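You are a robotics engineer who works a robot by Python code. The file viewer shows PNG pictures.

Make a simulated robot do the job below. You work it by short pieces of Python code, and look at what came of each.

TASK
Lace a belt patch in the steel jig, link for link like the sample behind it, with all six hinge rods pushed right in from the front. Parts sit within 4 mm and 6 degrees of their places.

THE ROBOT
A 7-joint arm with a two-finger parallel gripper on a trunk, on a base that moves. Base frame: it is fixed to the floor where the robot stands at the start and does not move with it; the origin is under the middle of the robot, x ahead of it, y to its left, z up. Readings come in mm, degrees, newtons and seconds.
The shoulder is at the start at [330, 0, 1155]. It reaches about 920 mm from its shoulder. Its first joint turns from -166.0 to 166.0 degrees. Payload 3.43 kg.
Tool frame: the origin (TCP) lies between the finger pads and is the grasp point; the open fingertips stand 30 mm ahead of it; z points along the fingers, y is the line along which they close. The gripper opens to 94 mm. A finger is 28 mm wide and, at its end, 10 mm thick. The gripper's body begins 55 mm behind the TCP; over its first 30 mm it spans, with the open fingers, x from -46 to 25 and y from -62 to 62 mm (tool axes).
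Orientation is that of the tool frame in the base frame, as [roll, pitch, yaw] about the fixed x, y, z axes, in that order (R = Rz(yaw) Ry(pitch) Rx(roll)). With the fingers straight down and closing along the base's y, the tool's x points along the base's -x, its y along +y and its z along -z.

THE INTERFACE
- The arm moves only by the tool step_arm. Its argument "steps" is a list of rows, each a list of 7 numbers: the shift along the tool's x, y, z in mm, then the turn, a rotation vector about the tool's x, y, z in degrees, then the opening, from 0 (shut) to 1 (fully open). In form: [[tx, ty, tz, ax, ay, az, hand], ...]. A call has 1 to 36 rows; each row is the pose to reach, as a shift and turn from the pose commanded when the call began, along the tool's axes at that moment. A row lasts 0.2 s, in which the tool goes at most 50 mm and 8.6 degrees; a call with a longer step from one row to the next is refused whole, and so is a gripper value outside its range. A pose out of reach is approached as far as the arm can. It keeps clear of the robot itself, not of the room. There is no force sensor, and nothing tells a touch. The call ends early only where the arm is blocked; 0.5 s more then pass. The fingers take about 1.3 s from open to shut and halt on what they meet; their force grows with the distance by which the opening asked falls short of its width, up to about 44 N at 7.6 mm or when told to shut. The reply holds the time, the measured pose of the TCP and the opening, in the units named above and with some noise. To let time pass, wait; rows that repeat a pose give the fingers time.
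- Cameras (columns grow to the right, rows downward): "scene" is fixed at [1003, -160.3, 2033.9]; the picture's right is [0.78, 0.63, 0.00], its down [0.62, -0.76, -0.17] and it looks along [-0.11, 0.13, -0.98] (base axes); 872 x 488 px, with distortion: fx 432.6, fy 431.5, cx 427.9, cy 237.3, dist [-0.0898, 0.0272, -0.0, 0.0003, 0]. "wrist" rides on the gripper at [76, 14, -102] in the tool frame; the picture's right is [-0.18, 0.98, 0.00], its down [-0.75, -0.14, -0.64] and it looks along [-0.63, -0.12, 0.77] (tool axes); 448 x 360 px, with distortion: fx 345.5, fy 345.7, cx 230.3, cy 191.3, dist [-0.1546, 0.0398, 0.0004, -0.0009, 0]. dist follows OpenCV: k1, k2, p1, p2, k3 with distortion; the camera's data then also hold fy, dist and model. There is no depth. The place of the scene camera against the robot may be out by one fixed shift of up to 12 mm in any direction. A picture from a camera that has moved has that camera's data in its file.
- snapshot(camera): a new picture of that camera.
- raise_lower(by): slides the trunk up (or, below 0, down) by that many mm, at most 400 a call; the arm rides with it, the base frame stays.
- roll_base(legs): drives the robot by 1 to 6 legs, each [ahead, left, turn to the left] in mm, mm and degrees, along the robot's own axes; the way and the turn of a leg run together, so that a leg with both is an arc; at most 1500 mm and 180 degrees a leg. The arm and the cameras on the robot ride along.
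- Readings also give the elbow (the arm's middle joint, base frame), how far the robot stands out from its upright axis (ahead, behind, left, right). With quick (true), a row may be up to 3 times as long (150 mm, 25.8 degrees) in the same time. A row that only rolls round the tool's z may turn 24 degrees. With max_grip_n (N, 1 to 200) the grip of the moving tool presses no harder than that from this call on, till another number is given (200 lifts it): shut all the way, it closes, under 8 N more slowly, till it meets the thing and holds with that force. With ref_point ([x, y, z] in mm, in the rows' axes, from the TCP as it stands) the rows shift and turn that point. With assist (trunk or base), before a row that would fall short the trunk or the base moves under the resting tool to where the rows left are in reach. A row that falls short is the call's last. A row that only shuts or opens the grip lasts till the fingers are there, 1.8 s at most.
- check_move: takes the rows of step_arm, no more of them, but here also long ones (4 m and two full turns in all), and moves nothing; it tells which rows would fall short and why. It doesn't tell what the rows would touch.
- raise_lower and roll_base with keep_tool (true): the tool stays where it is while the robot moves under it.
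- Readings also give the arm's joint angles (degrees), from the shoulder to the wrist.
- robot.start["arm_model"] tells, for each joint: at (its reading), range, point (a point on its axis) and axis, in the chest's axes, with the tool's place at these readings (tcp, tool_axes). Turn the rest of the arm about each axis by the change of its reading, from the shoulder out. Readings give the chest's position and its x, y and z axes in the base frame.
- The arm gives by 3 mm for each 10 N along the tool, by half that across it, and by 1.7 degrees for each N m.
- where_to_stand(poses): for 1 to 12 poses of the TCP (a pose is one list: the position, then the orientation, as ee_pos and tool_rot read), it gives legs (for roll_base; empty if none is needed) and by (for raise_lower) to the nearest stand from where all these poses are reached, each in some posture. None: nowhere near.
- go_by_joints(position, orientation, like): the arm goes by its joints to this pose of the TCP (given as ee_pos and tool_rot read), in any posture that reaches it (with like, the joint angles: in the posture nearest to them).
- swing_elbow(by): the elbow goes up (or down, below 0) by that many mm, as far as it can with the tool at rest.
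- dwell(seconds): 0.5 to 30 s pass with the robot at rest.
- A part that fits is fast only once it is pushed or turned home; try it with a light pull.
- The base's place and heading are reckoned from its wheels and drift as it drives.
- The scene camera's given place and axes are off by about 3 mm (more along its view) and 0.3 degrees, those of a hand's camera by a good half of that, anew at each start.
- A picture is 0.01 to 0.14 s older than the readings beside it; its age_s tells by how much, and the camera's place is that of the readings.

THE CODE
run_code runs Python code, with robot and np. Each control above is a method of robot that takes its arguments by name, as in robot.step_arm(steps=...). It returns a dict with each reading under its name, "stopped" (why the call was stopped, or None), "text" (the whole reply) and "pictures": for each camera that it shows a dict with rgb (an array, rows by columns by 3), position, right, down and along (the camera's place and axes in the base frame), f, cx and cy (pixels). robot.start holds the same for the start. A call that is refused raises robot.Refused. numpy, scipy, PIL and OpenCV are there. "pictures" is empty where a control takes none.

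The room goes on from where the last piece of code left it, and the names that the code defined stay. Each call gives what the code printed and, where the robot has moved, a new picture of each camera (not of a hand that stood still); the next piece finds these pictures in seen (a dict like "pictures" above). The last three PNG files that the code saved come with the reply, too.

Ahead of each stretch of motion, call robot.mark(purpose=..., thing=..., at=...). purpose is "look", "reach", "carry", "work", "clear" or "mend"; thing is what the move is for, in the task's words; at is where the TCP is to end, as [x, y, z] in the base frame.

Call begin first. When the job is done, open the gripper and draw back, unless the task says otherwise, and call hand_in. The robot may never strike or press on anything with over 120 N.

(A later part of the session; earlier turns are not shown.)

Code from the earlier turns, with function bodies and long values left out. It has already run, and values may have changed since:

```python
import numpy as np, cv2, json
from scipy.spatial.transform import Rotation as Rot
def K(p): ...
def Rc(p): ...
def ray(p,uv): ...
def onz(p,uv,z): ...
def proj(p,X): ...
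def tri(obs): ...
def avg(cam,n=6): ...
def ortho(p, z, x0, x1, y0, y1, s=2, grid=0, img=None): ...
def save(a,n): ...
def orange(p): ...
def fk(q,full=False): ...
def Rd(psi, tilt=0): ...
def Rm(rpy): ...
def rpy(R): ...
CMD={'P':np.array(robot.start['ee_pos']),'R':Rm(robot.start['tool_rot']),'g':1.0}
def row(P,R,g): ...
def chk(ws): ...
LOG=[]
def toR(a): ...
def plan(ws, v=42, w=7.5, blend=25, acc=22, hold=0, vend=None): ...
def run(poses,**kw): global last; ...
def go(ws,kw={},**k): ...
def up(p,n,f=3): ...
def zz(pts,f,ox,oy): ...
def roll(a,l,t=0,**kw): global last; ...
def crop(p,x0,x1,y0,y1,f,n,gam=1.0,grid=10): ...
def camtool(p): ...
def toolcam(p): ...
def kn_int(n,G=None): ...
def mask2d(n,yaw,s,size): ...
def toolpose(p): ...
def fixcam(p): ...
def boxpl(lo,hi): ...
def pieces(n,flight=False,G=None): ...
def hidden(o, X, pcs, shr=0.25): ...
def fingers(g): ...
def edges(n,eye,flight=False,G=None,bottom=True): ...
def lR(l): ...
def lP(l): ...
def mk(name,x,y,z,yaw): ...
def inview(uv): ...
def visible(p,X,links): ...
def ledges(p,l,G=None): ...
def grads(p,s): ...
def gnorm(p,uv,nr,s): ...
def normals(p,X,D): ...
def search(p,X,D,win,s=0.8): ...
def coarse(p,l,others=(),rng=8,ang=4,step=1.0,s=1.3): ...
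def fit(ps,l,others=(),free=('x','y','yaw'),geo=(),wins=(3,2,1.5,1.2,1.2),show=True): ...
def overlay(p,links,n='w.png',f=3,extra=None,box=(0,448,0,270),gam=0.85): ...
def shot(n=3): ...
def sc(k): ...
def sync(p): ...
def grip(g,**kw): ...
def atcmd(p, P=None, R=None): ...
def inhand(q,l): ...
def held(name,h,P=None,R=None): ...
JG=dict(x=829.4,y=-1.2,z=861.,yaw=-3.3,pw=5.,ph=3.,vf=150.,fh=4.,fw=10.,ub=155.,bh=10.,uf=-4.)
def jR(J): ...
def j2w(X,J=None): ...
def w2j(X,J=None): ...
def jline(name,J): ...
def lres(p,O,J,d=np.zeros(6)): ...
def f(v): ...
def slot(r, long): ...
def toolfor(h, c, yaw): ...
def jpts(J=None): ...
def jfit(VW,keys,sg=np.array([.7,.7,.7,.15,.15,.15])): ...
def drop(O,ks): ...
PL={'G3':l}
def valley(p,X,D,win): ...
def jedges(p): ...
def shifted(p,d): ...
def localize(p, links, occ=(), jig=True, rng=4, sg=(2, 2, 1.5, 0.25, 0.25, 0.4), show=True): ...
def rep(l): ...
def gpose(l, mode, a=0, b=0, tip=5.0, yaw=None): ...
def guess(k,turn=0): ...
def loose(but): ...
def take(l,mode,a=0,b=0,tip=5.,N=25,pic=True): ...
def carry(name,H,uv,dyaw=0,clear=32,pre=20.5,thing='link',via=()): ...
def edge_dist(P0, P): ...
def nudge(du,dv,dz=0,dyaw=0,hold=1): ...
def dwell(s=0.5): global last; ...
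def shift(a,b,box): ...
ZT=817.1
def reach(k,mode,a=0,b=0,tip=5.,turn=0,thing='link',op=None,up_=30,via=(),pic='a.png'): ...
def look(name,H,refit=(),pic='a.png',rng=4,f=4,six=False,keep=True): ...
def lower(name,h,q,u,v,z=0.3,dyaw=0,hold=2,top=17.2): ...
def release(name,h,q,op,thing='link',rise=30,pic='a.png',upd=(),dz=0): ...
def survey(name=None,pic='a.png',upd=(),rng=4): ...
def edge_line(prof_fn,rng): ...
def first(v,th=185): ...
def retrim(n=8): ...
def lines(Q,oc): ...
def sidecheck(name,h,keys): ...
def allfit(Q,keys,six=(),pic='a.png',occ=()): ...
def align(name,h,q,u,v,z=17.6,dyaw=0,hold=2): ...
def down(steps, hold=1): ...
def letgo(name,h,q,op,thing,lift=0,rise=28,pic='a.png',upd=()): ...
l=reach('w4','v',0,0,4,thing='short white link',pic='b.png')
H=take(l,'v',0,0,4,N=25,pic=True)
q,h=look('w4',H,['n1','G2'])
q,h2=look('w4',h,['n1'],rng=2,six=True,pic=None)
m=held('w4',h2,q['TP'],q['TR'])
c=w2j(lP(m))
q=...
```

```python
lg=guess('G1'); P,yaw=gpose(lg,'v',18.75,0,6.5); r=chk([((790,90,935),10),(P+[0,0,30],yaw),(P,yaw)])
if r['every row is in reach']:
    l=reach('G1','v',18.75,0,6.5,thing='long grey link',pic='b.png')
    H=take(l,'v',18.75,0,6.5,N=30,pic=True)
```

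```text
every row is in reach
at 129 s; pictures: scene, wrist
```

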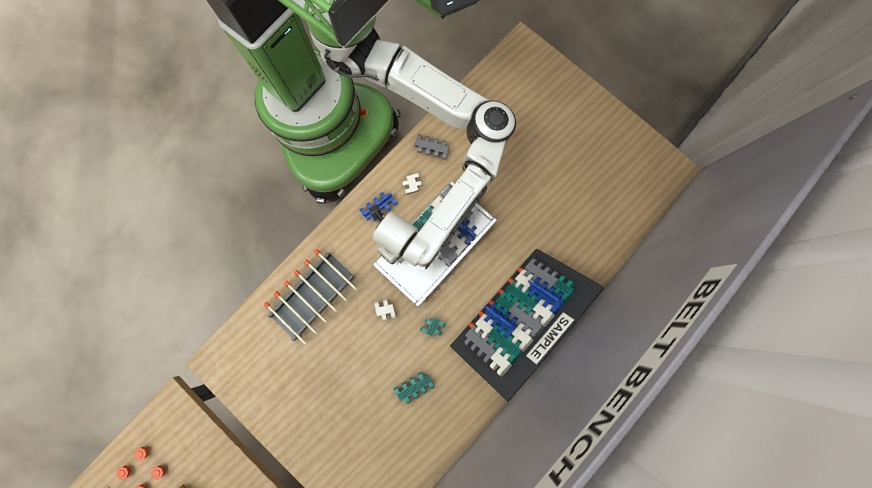

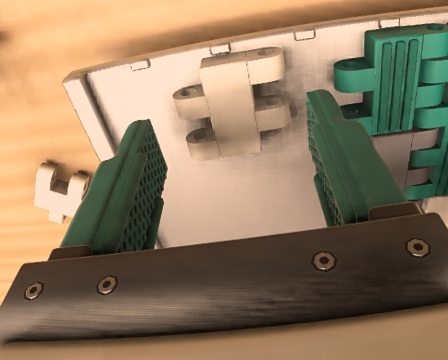

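```python
l=reach('G1','v',18.75,0,6.5,thing='long grey link',pic='b.png')
H=take(l,'v',18.75,0,6.5,N=30,pic=True)
```

```text
t 131.9 ee [733.0, 220.2, 884.7] err [-2.4  0.8  1.1] [-0.22  0.01  0.2 ] grip 78.1 q [-75.4, 79.8, 97.8, 140.1, -77.6, -92.7, -87.9] elb [618.8, 531.2, 1082.1] chest [492.5, 188.6, 1151.0]
G1 {'x': 718.88, 'y': 215.37, 'z': 816.59, 'yaw': 22.89} {} rms 0.33 n 303 sd [0.07 0.04 0.16 0.07]
guess 718.0552763819096 212.16566164154102 22.7
t 135.4 ee [735.6, 223.6, 854.5] err [-0.6  0.9  1.4] [-0.26  0.11  0.01] grip 55.3 q [-76.6, 78.0, 103.0, 138.5, -72.6, -90.4, -85.9] elb [611.8, 532.2, 1067.6] chest [491.3, 187.1, 1152.7]
G1 {'x': 717.99, 'y': 214.92, 'z': 816.27, 'yaw': 23.16} {} rms 0.40 n 278 sd [0.08 0.05 0.15 0.07]
G1 {'x': 718.04, 'y': 214.93, 'z': 816.2, 'yaw': 23.17, 'pitch': -0.13, 'roll': 0.05} {} rms 0.40 n 278 sd [0.1  0.06 0.18 0.09 0.17 0.29]
in hand [19.74 -0.07 36.82]
at 135 s; pictures: scene, wrist, b.png, a.png
```

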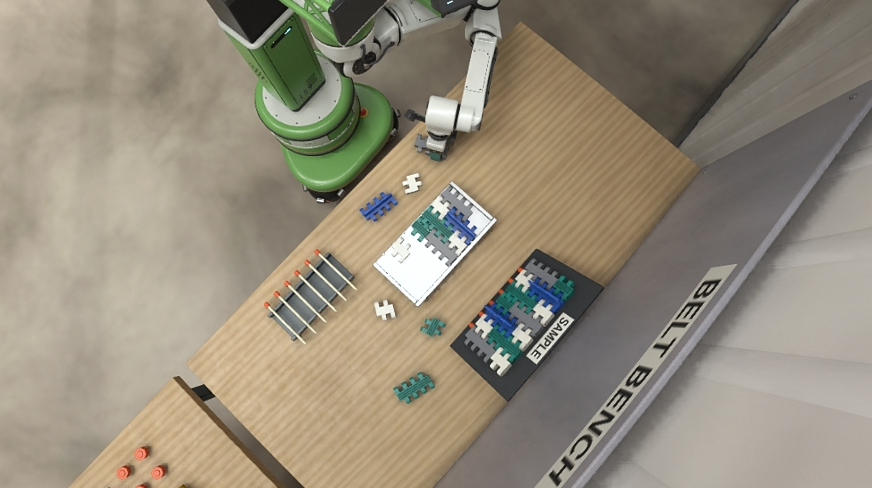

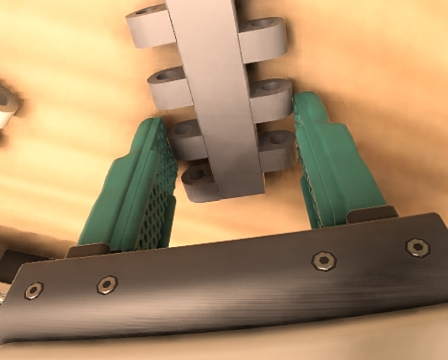

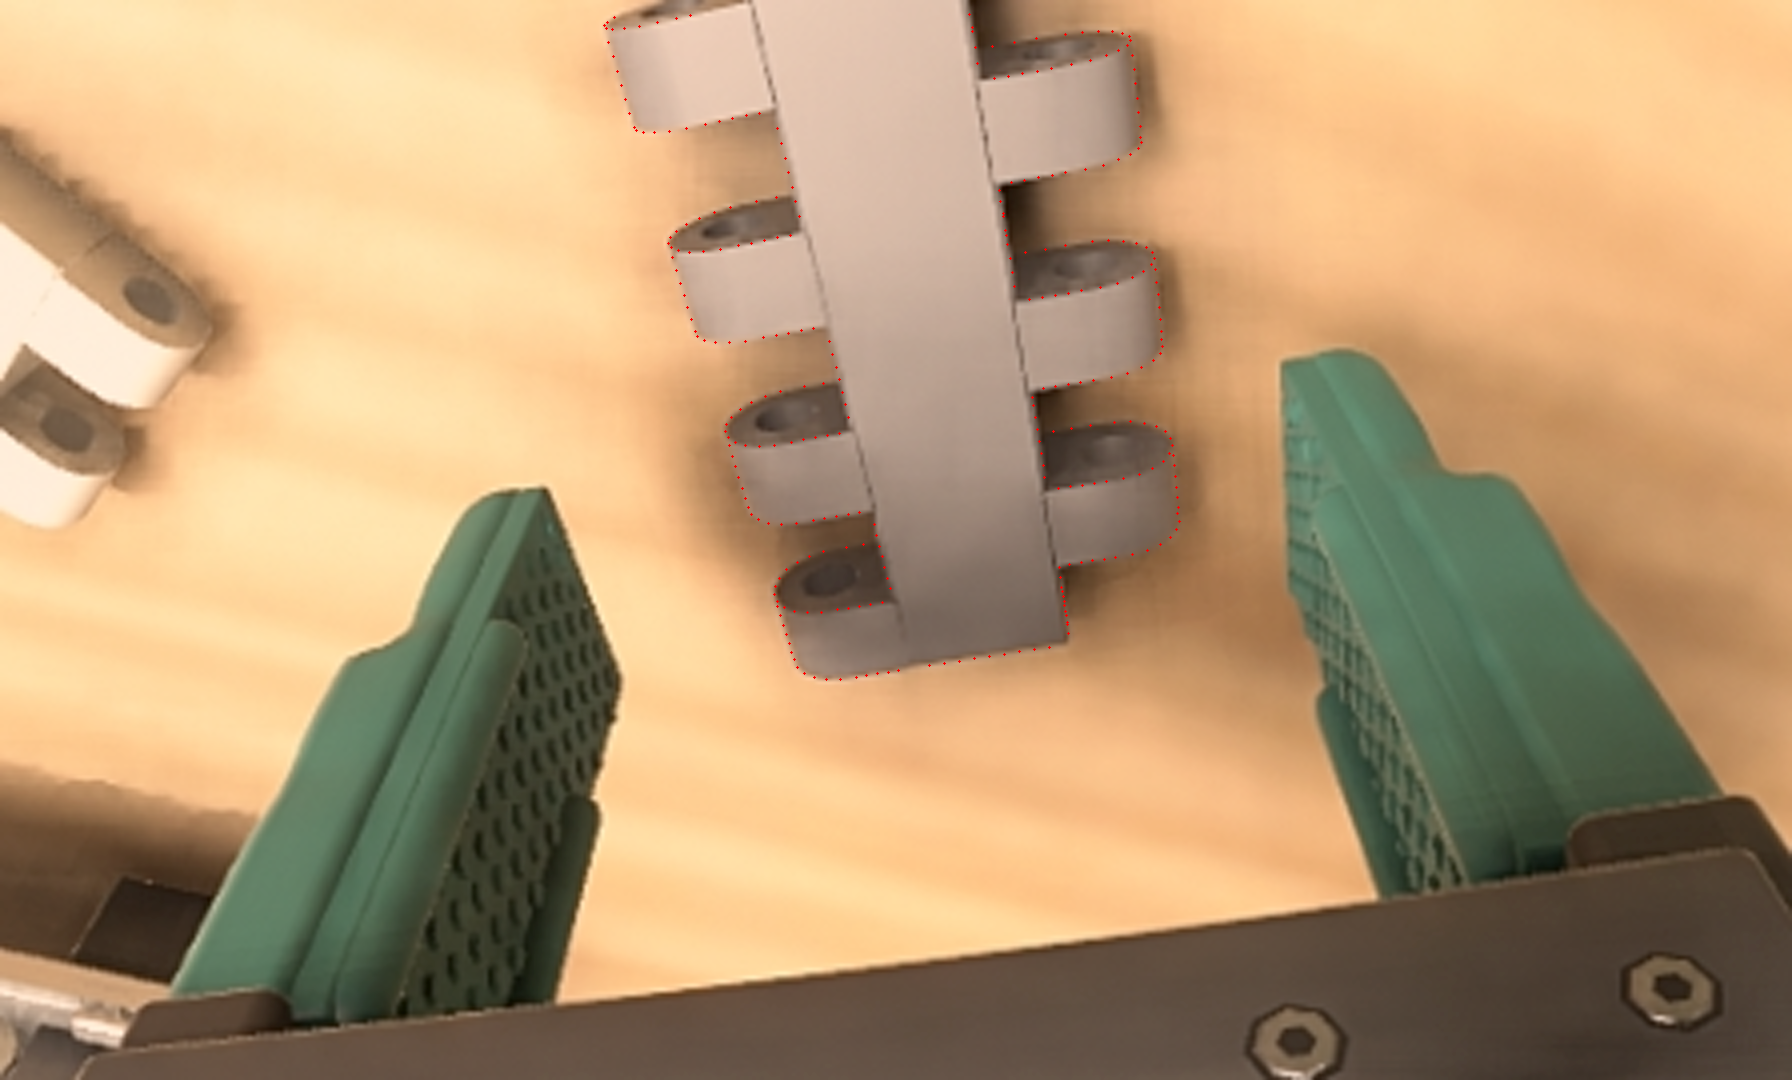

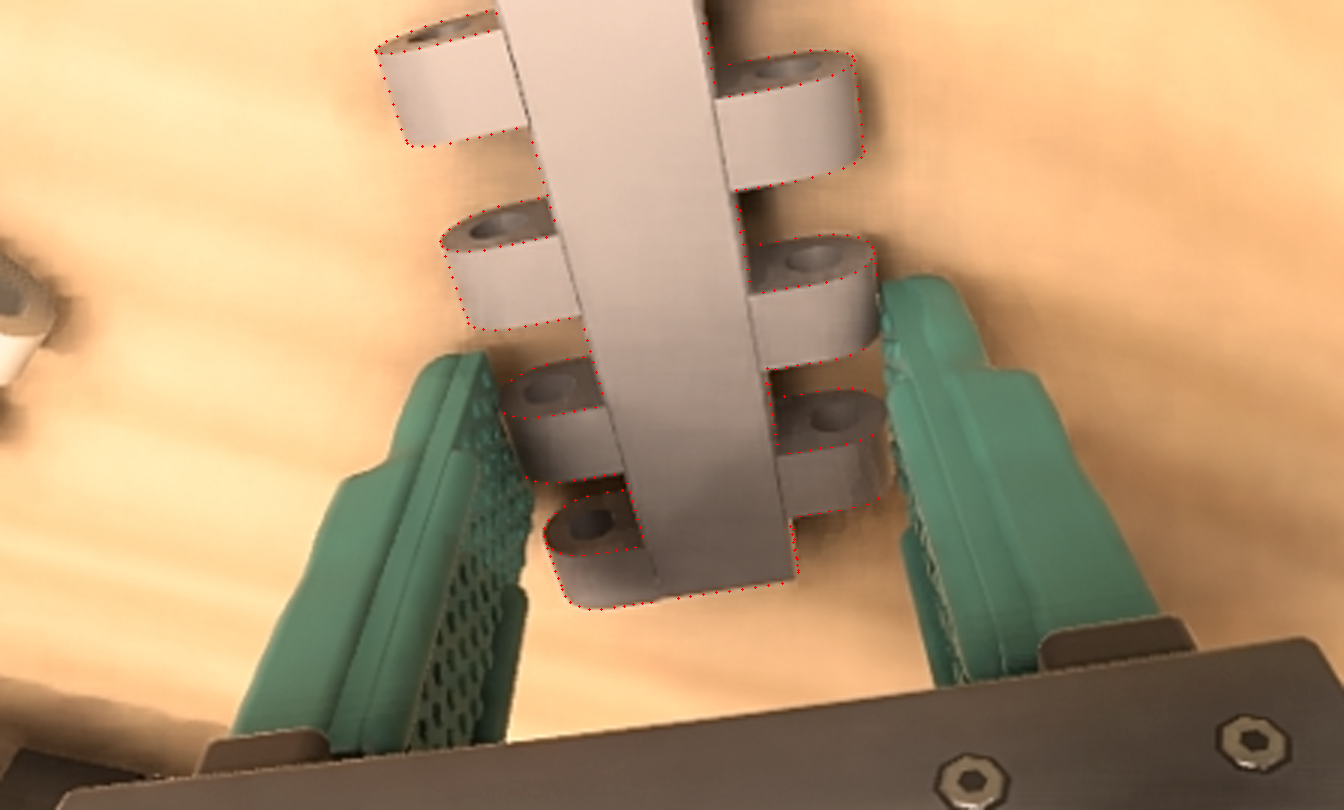

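```python
carry('G1',H,(51.7,-120.5),thing='long grey link',pre=20,clear=34)
q,h=look('G1',H,['w4','G2','n1'],six=True)
```

```text
t 138.7 ee [890.6, -126.1, 919.7] err [-1.6  1.2  1.4] [-0.19  0.11  0.02] grip 55.3 q [-8.1, 83.0, 86.9, 88.6, -83.1, -92.8, -76.1] elb [862.6, 202.4, 1111.2] chest [493.6, 188.5, 1156.2]
G1 {'x': 872.75, 'y': -126.14, 'z': 881.03, 'yaw': -3.63, 'pitch': -0.43, 'roll': 0.43} {} rms 0.43 n 273 sd [0.1  0.08 0.21 0.1  0.19 0.36]
in hand [19.5  -0.19 37.25] was [19.74 -0.07 36.82]
loc [-0.47 -0.43 -0.7   0.35 -0.09 -0.24] rms 0.42 n 200 sd [0.13 0.16 0.24 0.15 0.12 0.07]
held: G1 u 51.54 v -120.76 z 18.85 yaw -0.13 p -0.50 r 0.79
    w4 u 26.39 v -79.63 z 0.00 yaw -0.15 p 0.00 r 0.00 n 62  stored w4 u 26.33 v -79.66 z 0.00 yaw -0.14 p 0.00 r 0.00
    G2 u 101.99 v 0.26 z 0.00 yaw -0.52 p 0.00 r 0.00 n 93  stored G2 u 101.85 v 0.24 z 0.00 yaw -0.10 p 0.00 r 0.00
    n1 u 26.35 v -0.67 z 0.00 yaw -0.90 p 0.00 r 0.00 n 24  stored n1 u 26.10 v -0.90 z 0.00 yaw -0.10 p 0.00 r 0.00
at 139 s; pictures: scene, wrist, a.png
```

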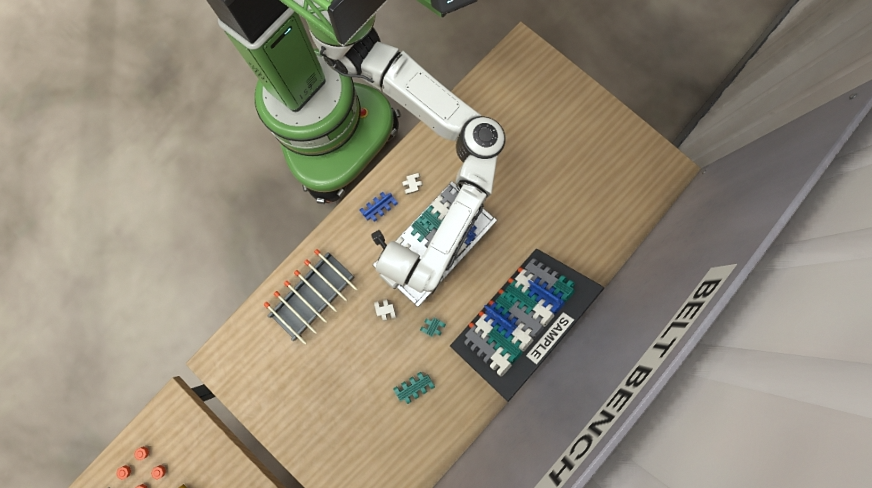

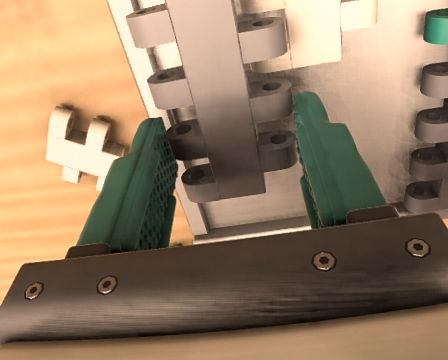

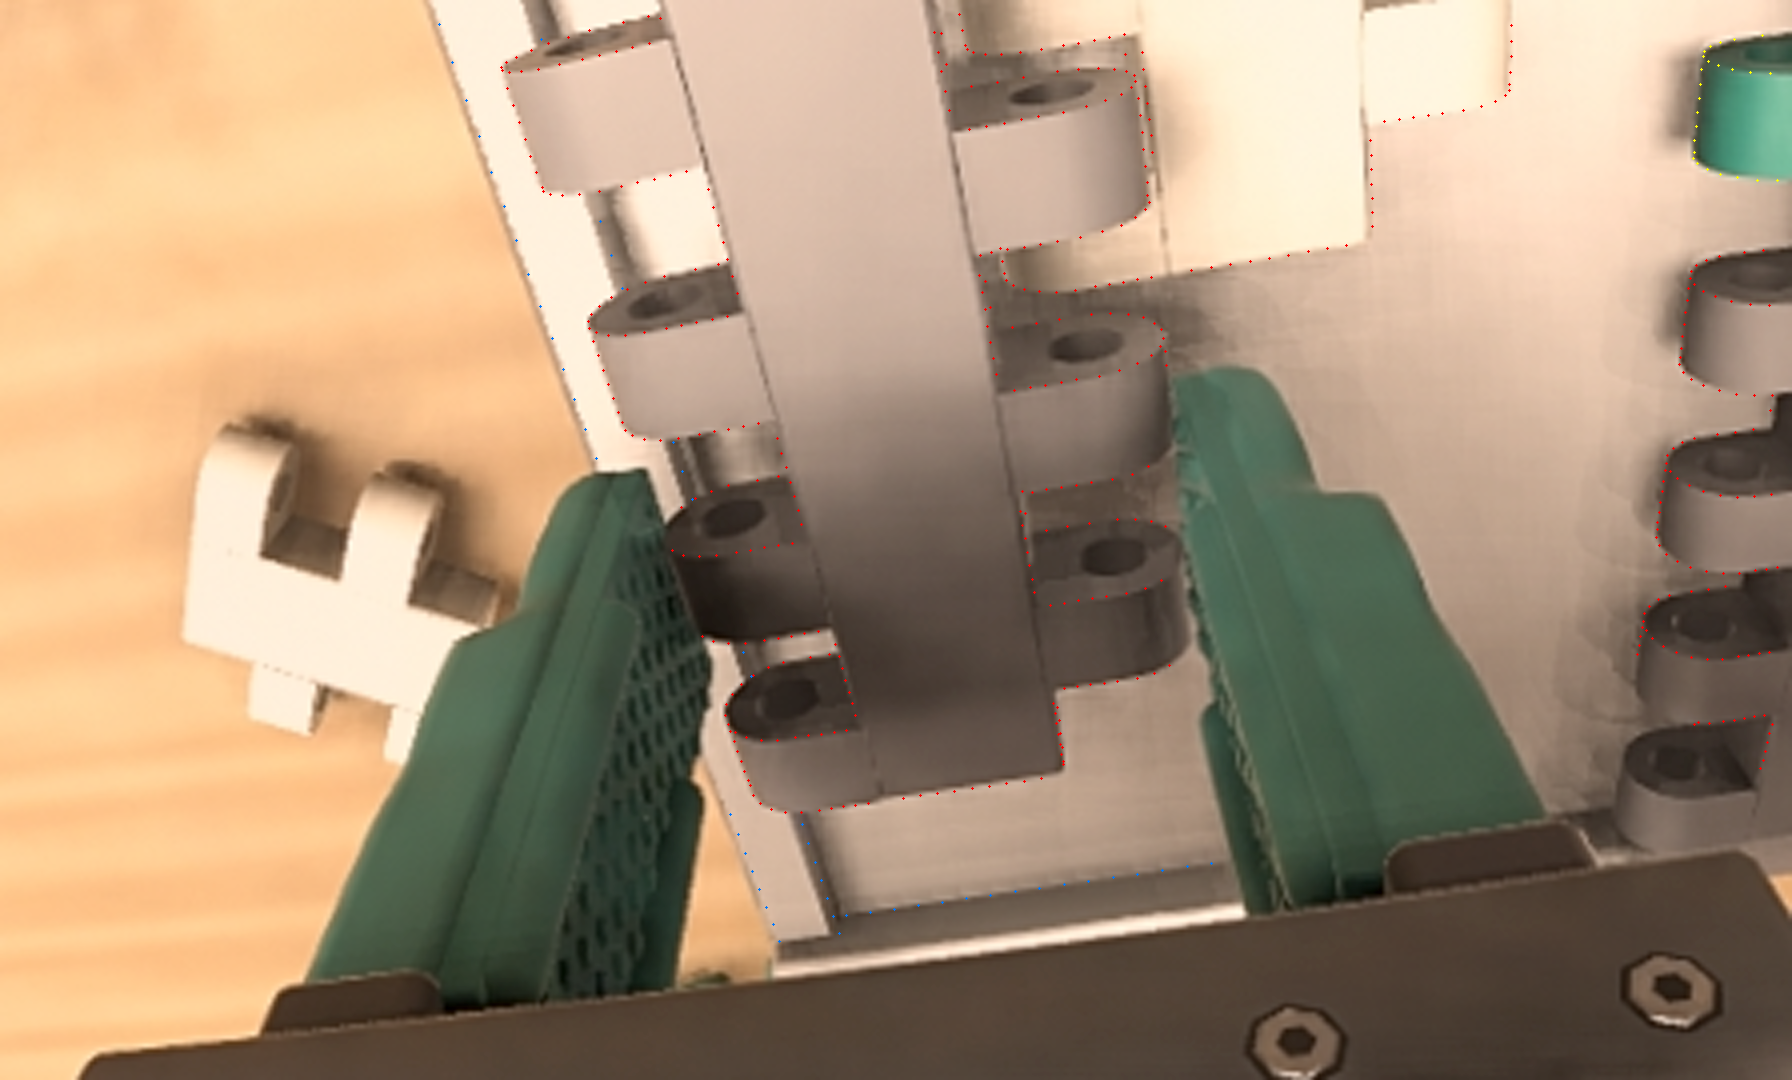

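```python
lower('G1',h,q,51.7,-120.4,z=3.0,top=17.5)
q,h2=look('G1',h,['w4','G2'],rng=2,six=True,pic='a.png'); m=held('G1',h2,q['TP'],q['TR']); c=w2j(lP(m))
if c[2]<4.8 and abs(m['pitch'])<1.2 and 51.4<c[0]<53:
    q=letgo('G1',h2,q,64,'long grey link',rise=30,pic='b.png',upd=('w4',))
```

```text
shift [  0.19   0.4  -15.85] yaw 0.13
t 141.0 ee [890.8, -124.3, 903.2] err [-1.6  2.6  0.8] [-0.09  0.11 -0.22] grip 55.3 q [-8.2, 81.6, 87.8, 88.4, -81.8, -92.0, -75.8] elb [860.7, 203.1, 1102.3] chest [493.6, 188.5, 1156.2]
G1 {'x': 872.83, 'y': -125.78, 'z': 865.39, 'yaw': -3.6, 'pitch': -0.31, 'roll': 0.21} {} rms 0.49 n 260 sd [0.13 0.1  0.25 0.13 0.22 0.39]
in hand [19.61 -0.19 37.04] was [19.5  -0.19 37.25]
loc [-0.33  0.5  -0.   -0.05 -0.24 -0.64] rms 0.55 n 164 sd [0.15 0.17 0.32 0.2  0.26 0.09]
held: G1 u 51.79 v -119.59 z 3.85 yaw -0.49 p -0.55 r 0.17
    w4 u 26.38 v -79.59 z 0.00 yaw -0.30 p 0.00 r 0.00 n 82  stored w4 u 26.33 v -79.66 z 0.00 yaw -0.14 p 0.00 r 0.00
    G2 u 101.91 v 0.24 z 0.00 yaw -0.37 p 0.00 r 0.00 n 55  stored G2 u 101.85 v 0.24 z 0.00 yaw -0.10 p 0.00 r 0.00
t 142.8 ee [892.4, -124.9, 934.2] err [-0.   2.   1.8] [-0.09  0.11  0.28] grip 64.2 q [-8.1, 84.6, 86.1, 88.6, -84.7, -93.8, -76.6] elb [861.2, 203.0, 1119.3] chest [492.4, 187.9, 1153.2]
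loc [ 0.38  0.62 -0.29  0.13 -0.19 -0.07] rms 0.49 n 234 sd [0.18 0.22 0.3  0.16 0.17 0.08]
    G2 u 102.00 v 0.10 z 0.00 yaw -0.70 p 0.00 r 0.00 n 107 rms 0.34  stored G2 u 101.85 v 0.24 z 0.00 yaw -0.10 p 0.00 r 0.00
    w4 u 26.36 v -79.54 z 0.00 yaw 0.10 p 0.00 r 0.00 n 68 rms 0.57  stored w4 u 26.33 v -79.66 z 0.00 yaw -0.14 p 0.00 r 0.00
    G1 u 51.72 v -119.43 z 0.00 yaw 0.24 p 0.00 r 0.00 n 265 rms 0.52  stored G1 u 51.79 v -119.59 z 0.00 yaw -0.49 p 0.00 r 0.00
      6dof G1 u 52.44 v -119.58 z -1.48 yaw 0.41 p -0.78 r 0.65
at 143 s; pictures: scene, wrist, a.png, b.png
```

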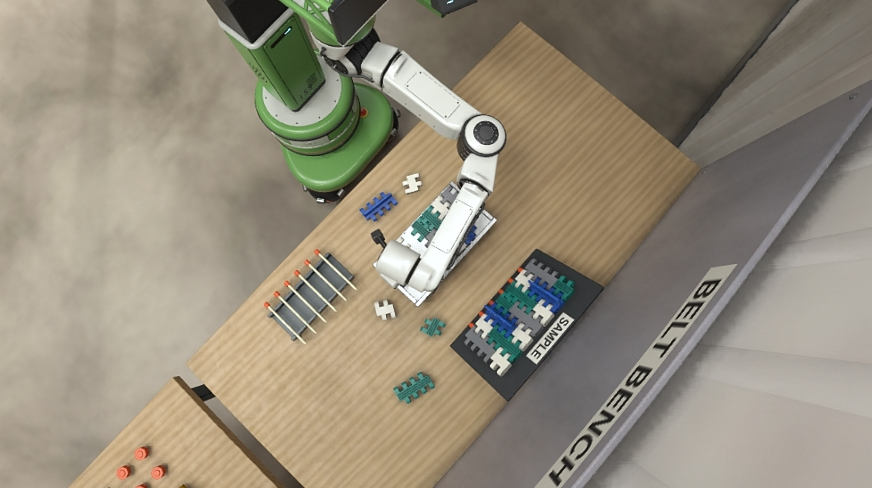

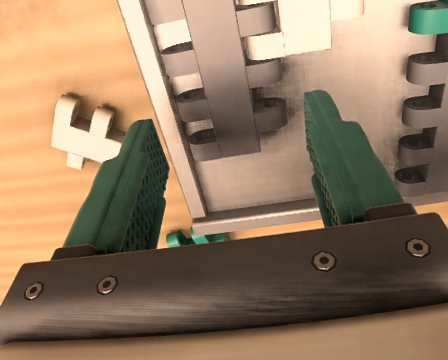

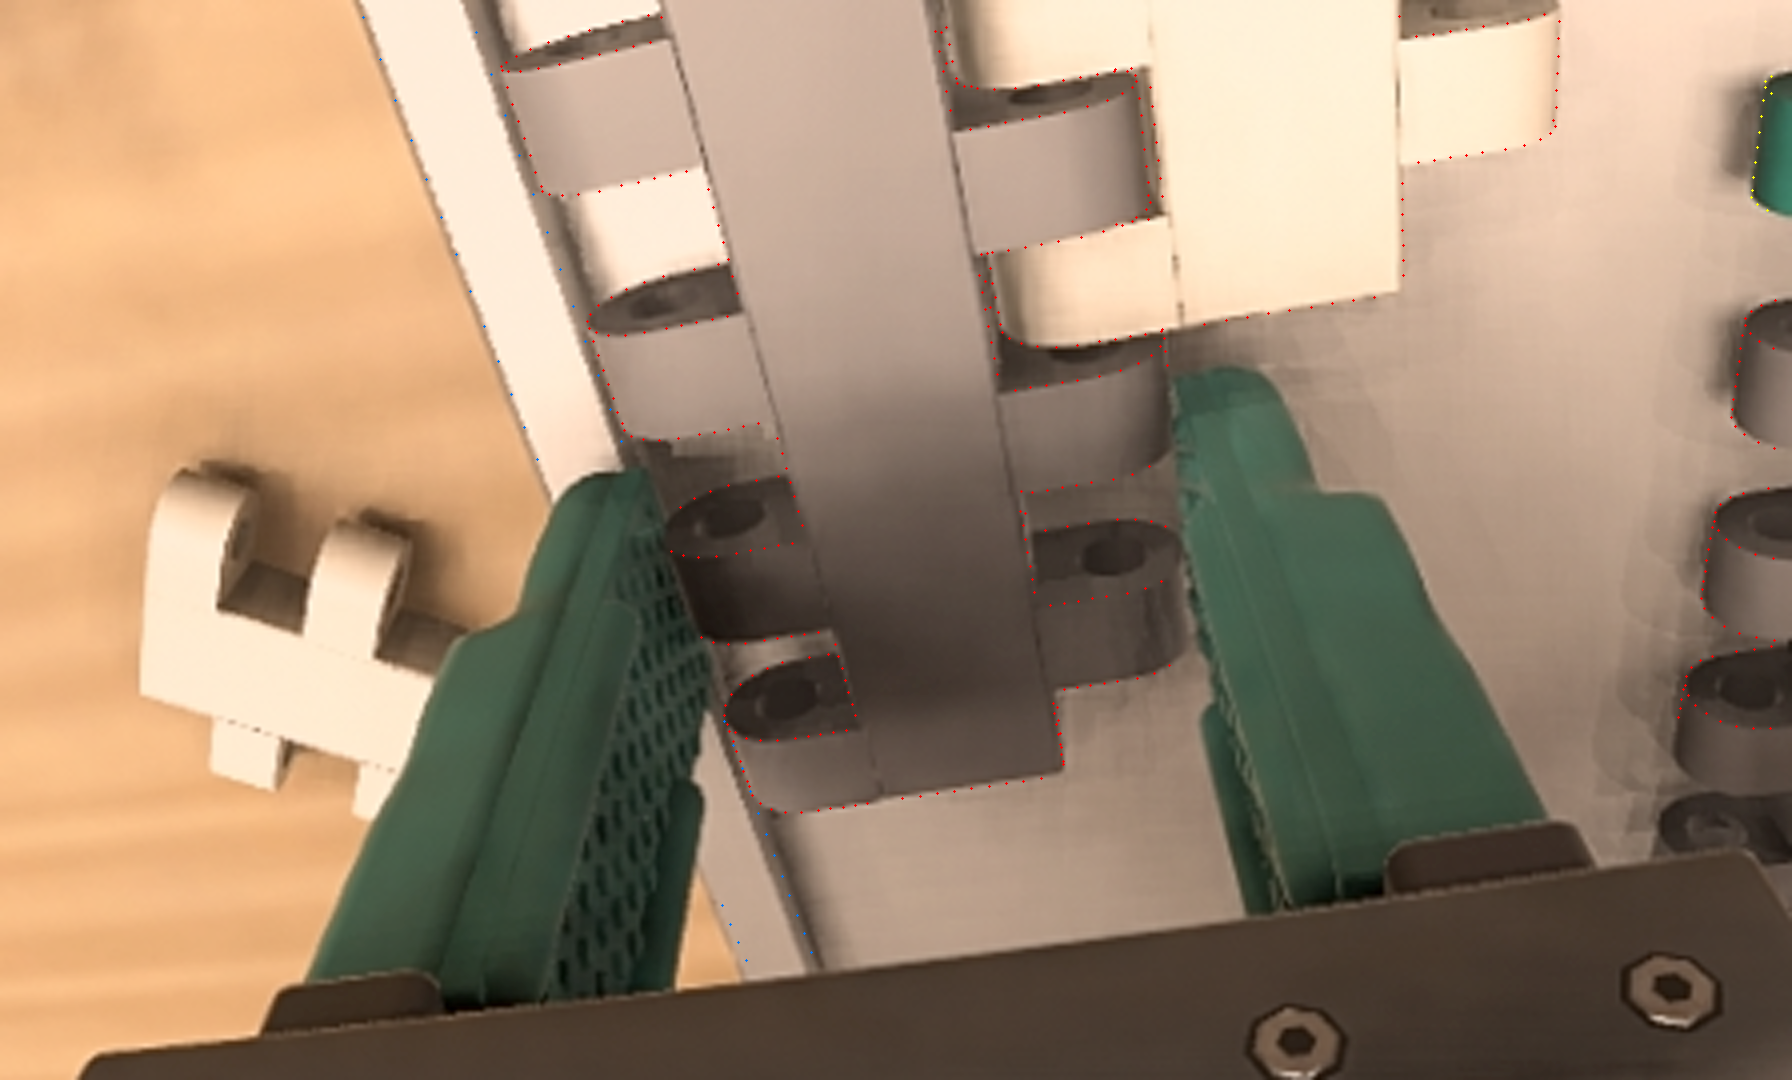

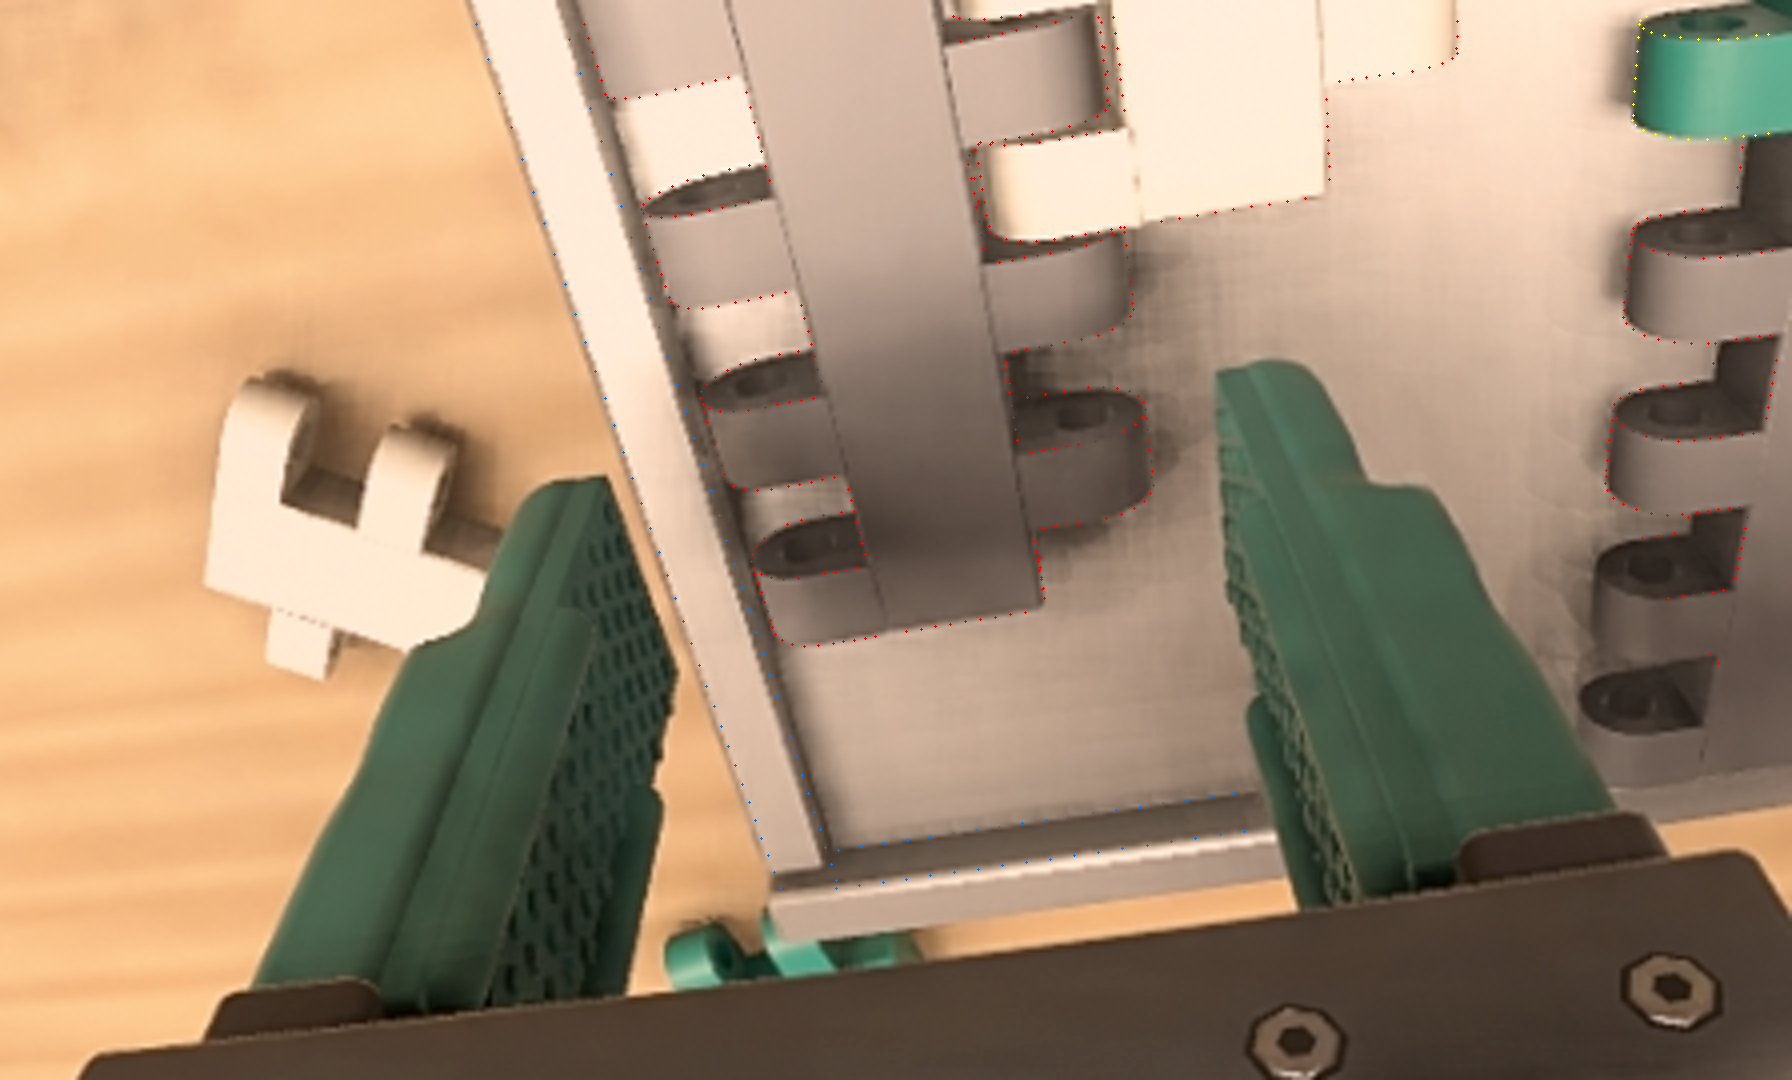

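```python
PL['G1']['yaw']=JG['yaw']+.2; PL['w4']['yaw']=JG['yaw']-.05
def resid(n=6):
    return np.mean([np.array(q[2])-q[0] for q in LOG[-n:]],0),np.mean([Rot.from_matrix(Rm(q[3])@q[1].T).as_rotvec() for q in LOG[-n:]],0)
eP,eR=resid(8); print(eP,np.degrees(eR))
def roll(a,l,**kw):
    global last
    eP,eR=resid(8); e0=CMD['P']+eP; c0=np.array(last['chest position'])
    r=robot.roll_base(legs=[[a,l,0]],**kw); last=r; print(r['text'])
    p=shot(1); ax=np.array(r['chest axes']); 
    CMD['P']=(np.array(r['ee_pos'])+p['TP'])/2-eP
    Rn=Rot.from_matrix([Rm(r['tool_rot']),p['TR']]).mean().as_matrix(); dz=Rot.from_matrix(Rn@(Rot.from_rotvec(eR).as_matrix()@CMD['R']).T).as_rotvec()[2]
    CMD['R']=Rot.from_rotvec([0,0,dz*.7]).as_matrix()@CMD['R']; print('cmd',CMD['P'],np.degrees(dz))
lg=guess('N2'); P,yaw=gpose(lg,'v',18.75,0,4)
robot.mark(purpose='reach',thing='long green link',at=P.round().tolist())
roll(0,-345)
r=chk([(P+[0,0,30],yaw),(P,yaw)])
```

```text
[-1.15  1.43  1.24] [-0.22  0.06  0.09]
time: 145.1
ee_pos: [890.2, -473.2, 933.5]
tool_rot: [180.0, -0.2, 176.2]
grip_width: 64.2
joint angles: [-8.1, 84.5, 86.1, 88.7, -84.7, -93.8, -76.7]
elbow: [860.2, -142.9, 1120.3]
trunk travel left (down, up): [-349.0, 261.0]
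robot x, y, heading: [163.4, -157.6, -0.2]
stands out: [836.0, 450.0, 326.0, 363.0]
chest position: [491.6, -158.3, 1153.7]
chest axes: [[1.0, -0.003, -0.0002], [0.003, 1.0, 0.0002], [0.0002, -0.0002, 1.0]]
cmd [ 891.63 -474.62  932.59] -0.022502614068756817
every row is in reach
at 145 s; pictures: scene, wrist
```

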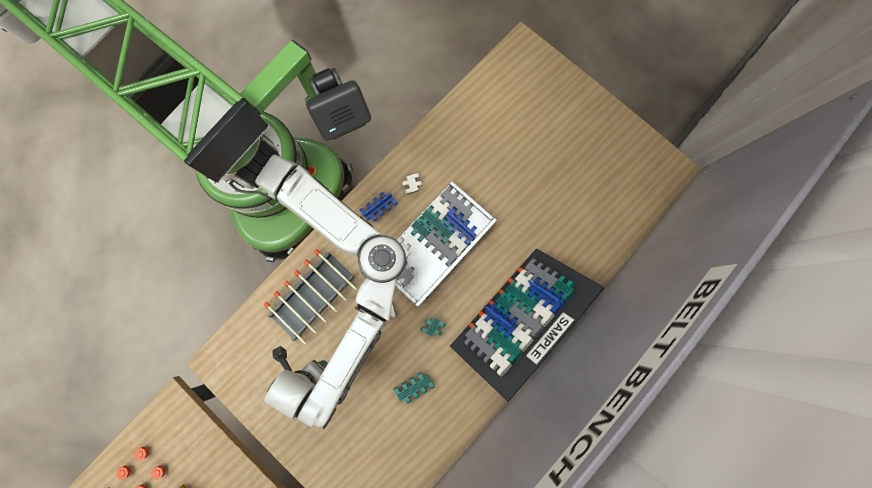

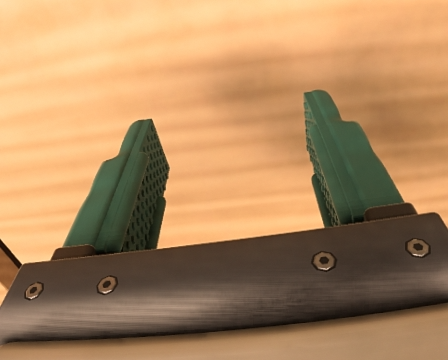

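```python
CMD['R']=Rot.from_euler('z',-.12,degrees=True).as_matrix()@CMD['R']
robot.mark(purpose='reach',thing='long green link',at=P.round().tolist())
go([(P+[0,0,30],yaw,78/94)],hold=2,vend=12)
def meas(lg,rng=8,pic='b.png'):
    W=shot(); Q=atcmd(W); l=coarse(Q,lg,rng=rng); l=fit(Q,l,free=('x','y','z','yaw')); print('guess',lg['x'],lg['y'],lg['yaw'])
    if pic: overlay(Q,[l],pic,4)
    return l
l=meas(lg,rng=10)
if l['rms']<.55 and abs(l['z']-ZT)<2.5: H=take(l,'v',18.75,0,4.3,N=30,pic=False)
```

```text
t 148.7 ee [1117.2, -332.6, 881.3] err [-2.6  1.3  0.2] [0.23 0.34 0.  ] grip 78.0 q [-10.7, 81.1, 82.6, 44.6, -78.6, -89.2, -103.4] elb [860.9, -125.4, 1100.4] chest [490.9, -157.1, 1153.2]
N2 {'x': 1111.22, 'y': -351.9, 'z': 817.37, 'yaw': 70.01} {} rms 0.35 n 294 sd [0.06 0.07 0.19 0.07]
guess 1113.3082077051924 -351.442378559464 69.7
t 151.5 ee [1113.6, -330.5, 852.0] err [-4.   3.8  0.3] [-0.28  0.1   0.19] grip 55.5 q [-11.0, 79.0, 84.5, 44.5, -78.6, -86.0, -103.8] elb [857.9, -127.2, 1086.3] chest [491.6, -156.6, 1154.0]
N2 {'x': 1111.06, 'y': -351.99, 'z': 817.58, 'yaw': 69.68} {} rms 0.47 n 284 sd [0.1  0.08 0.19 0.11]
N2 {'x': 1111.26, 'y': -351.88, 'z': 817.31, 'yaw': 69.49, 'pitch': -0.4, 'roll': -0.57} {} rms 0.43 n 286 sd [0.09 0.09 0.19 0.12 0.19 0.32]
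in hand [18.89  0.11 34.09]
at 151 s; pictures: scene, wrist, b.png
```

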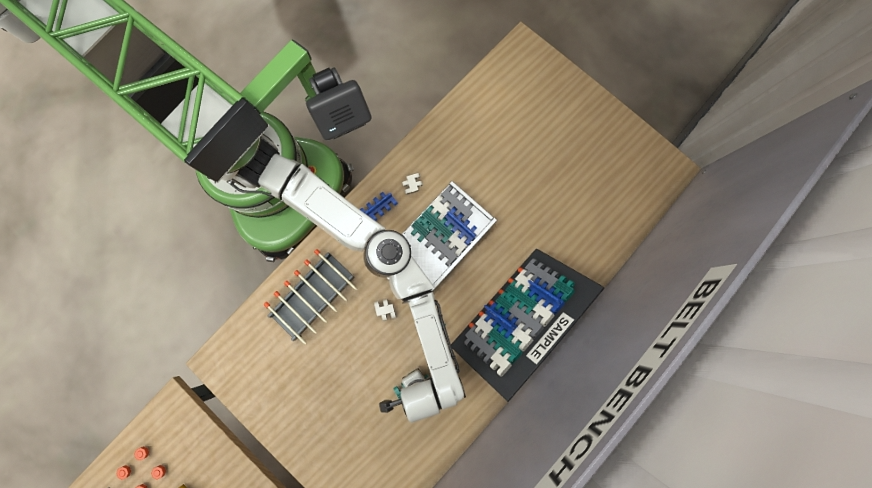

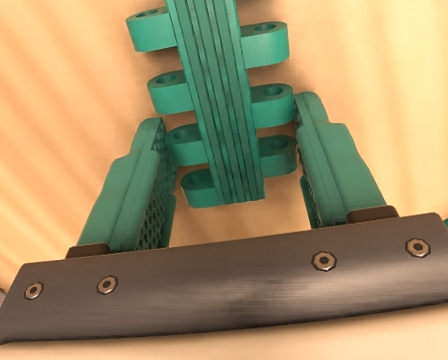

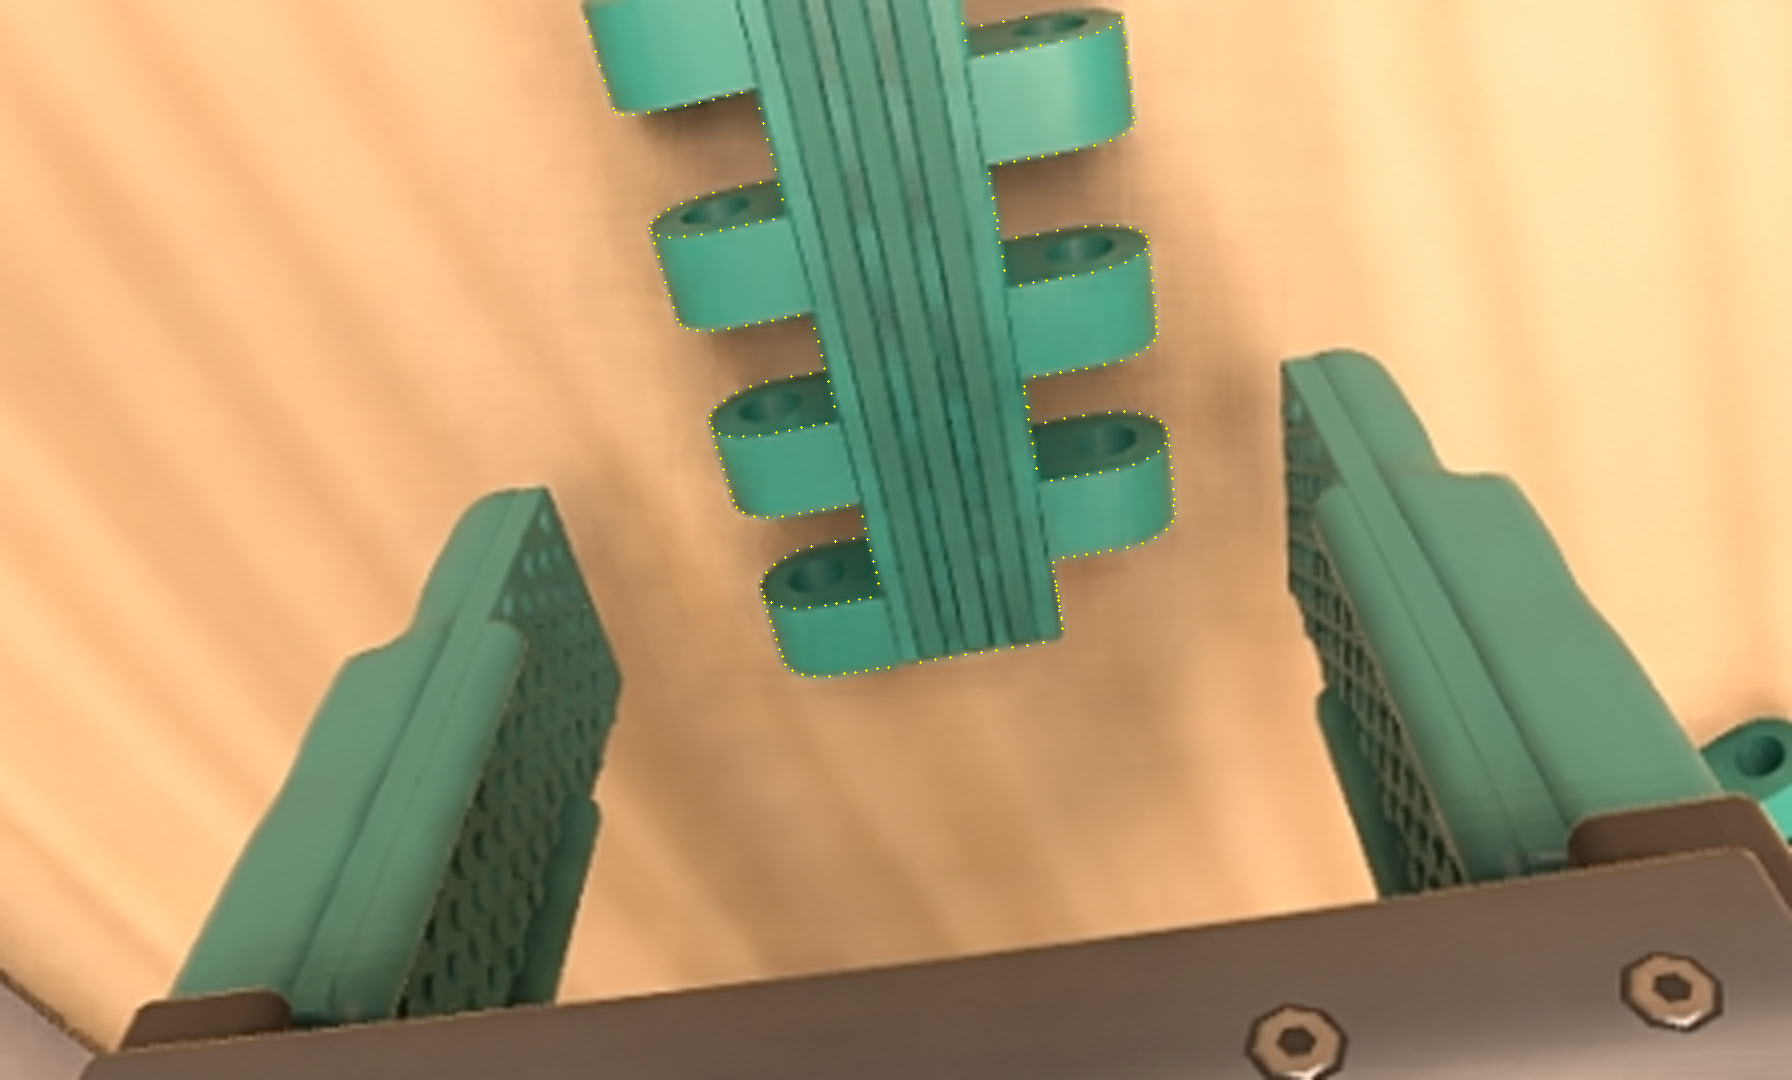

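```python
print(CMD, H)
print({k:(np.round(w2j(v['p']),1) if isinstance(v,dict) and 'p' in v else v) for k,v in list(PL.items())[:2]})
```

```text
{'P': array([1117.63, -334.28,  851.67]), 'R': array([[-0.34, -0.94, -0.  ],
       [-0.94,  0.34,  0.  ],
       [ 0.  ,  0.  , -1.  ]]), 'g': 0.0} (array([18.89,  0.11, 34.09]), array([[-1.  , -0.01,  0.  ],
       [-0.01,  1.  ,  0.  ],
       [-0.  ,  0.  , -1.  ]]))
{'G3': {'name': 'G3', 'n': 4, 'fl': False, 'x': np.float64(888.9783819057868), 'y': np.float64(113.06944334384531), 'z': np.float64(861.46185350481), 'yaw': np.float64(-4.085627509266392), 'pitch': 0.0, 'roll': 0.0, 'rms': np.float64(0.49304151446424355), 'N': 115}, 'w2': {'name': 'w2', 'n': 2, 'fl': False, 'x': np.float64(861.2557063361602), 'y': np.float64(75.2665097779662), 'z': np.float64(861.46185350481), 'yaw': -3.75, 'pitch': 0.0, 'roll': 0.0}}
at 151 s; pictures: none, as the robot has not moved
```

```python
carry('N2',H,(101.6,-79.8),thing='long green link',pre=20,clear=34)
q,h=look('N2',H,['G1','w4','G2'],six=True,rng=6)
```

```text
t 154.9 ee [939.4, -87.1, 917.0] err [-4.4  2.8  1.4] [-0.09  0.21  0.51] grip 55.5 q [-60.6, 81.0, 86.9, 100.7, -81.9, -94.7, -36.7] elb [704.5, 144.0, 1101.2] chest [491.6, -157.6, 1158.2]
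N2 {'x': 925.19, 'y': -88.76, 'z': 881.14, 'yaw': -3.85, 'pitch': -0.43, 'roll': -0.23} {} rms 0.38 n 278 sd [0.1  0.07 0.18 0.1  0.18 0.32]
in hand [18.66  0.02 34.42] was [18.89  0.11 34.09]
loc [-1.73  1.73  0.19  0.08  0.42  0.15] rms 0.46 n 296 sd [0.15 0.16 0.13 0.15 0.2  0.06]
held: N2 u 99.73 v -78.30 z 20.01 yaw 0.05 p -0.01 r -0.18
    G1 u 51.73 v -119.46 z 0.00 yaw 0.21 p 0.00 r 0.00 n 106  stored G1 u 51.72 v -119.43 z 0.00 yaw 0.20 p 0.00 r 0.00
w4 not seen
    G2 u 101.87 v 0.31 z 0.00 yaw -0.38 p 0.00 r 0.00 n 145  stored G2 u 101.85 v 0.24 z 0.00 yaw -0.10 p 0.00 r 0.00
at 155 s; pictures: scene, wrist, a.png
```

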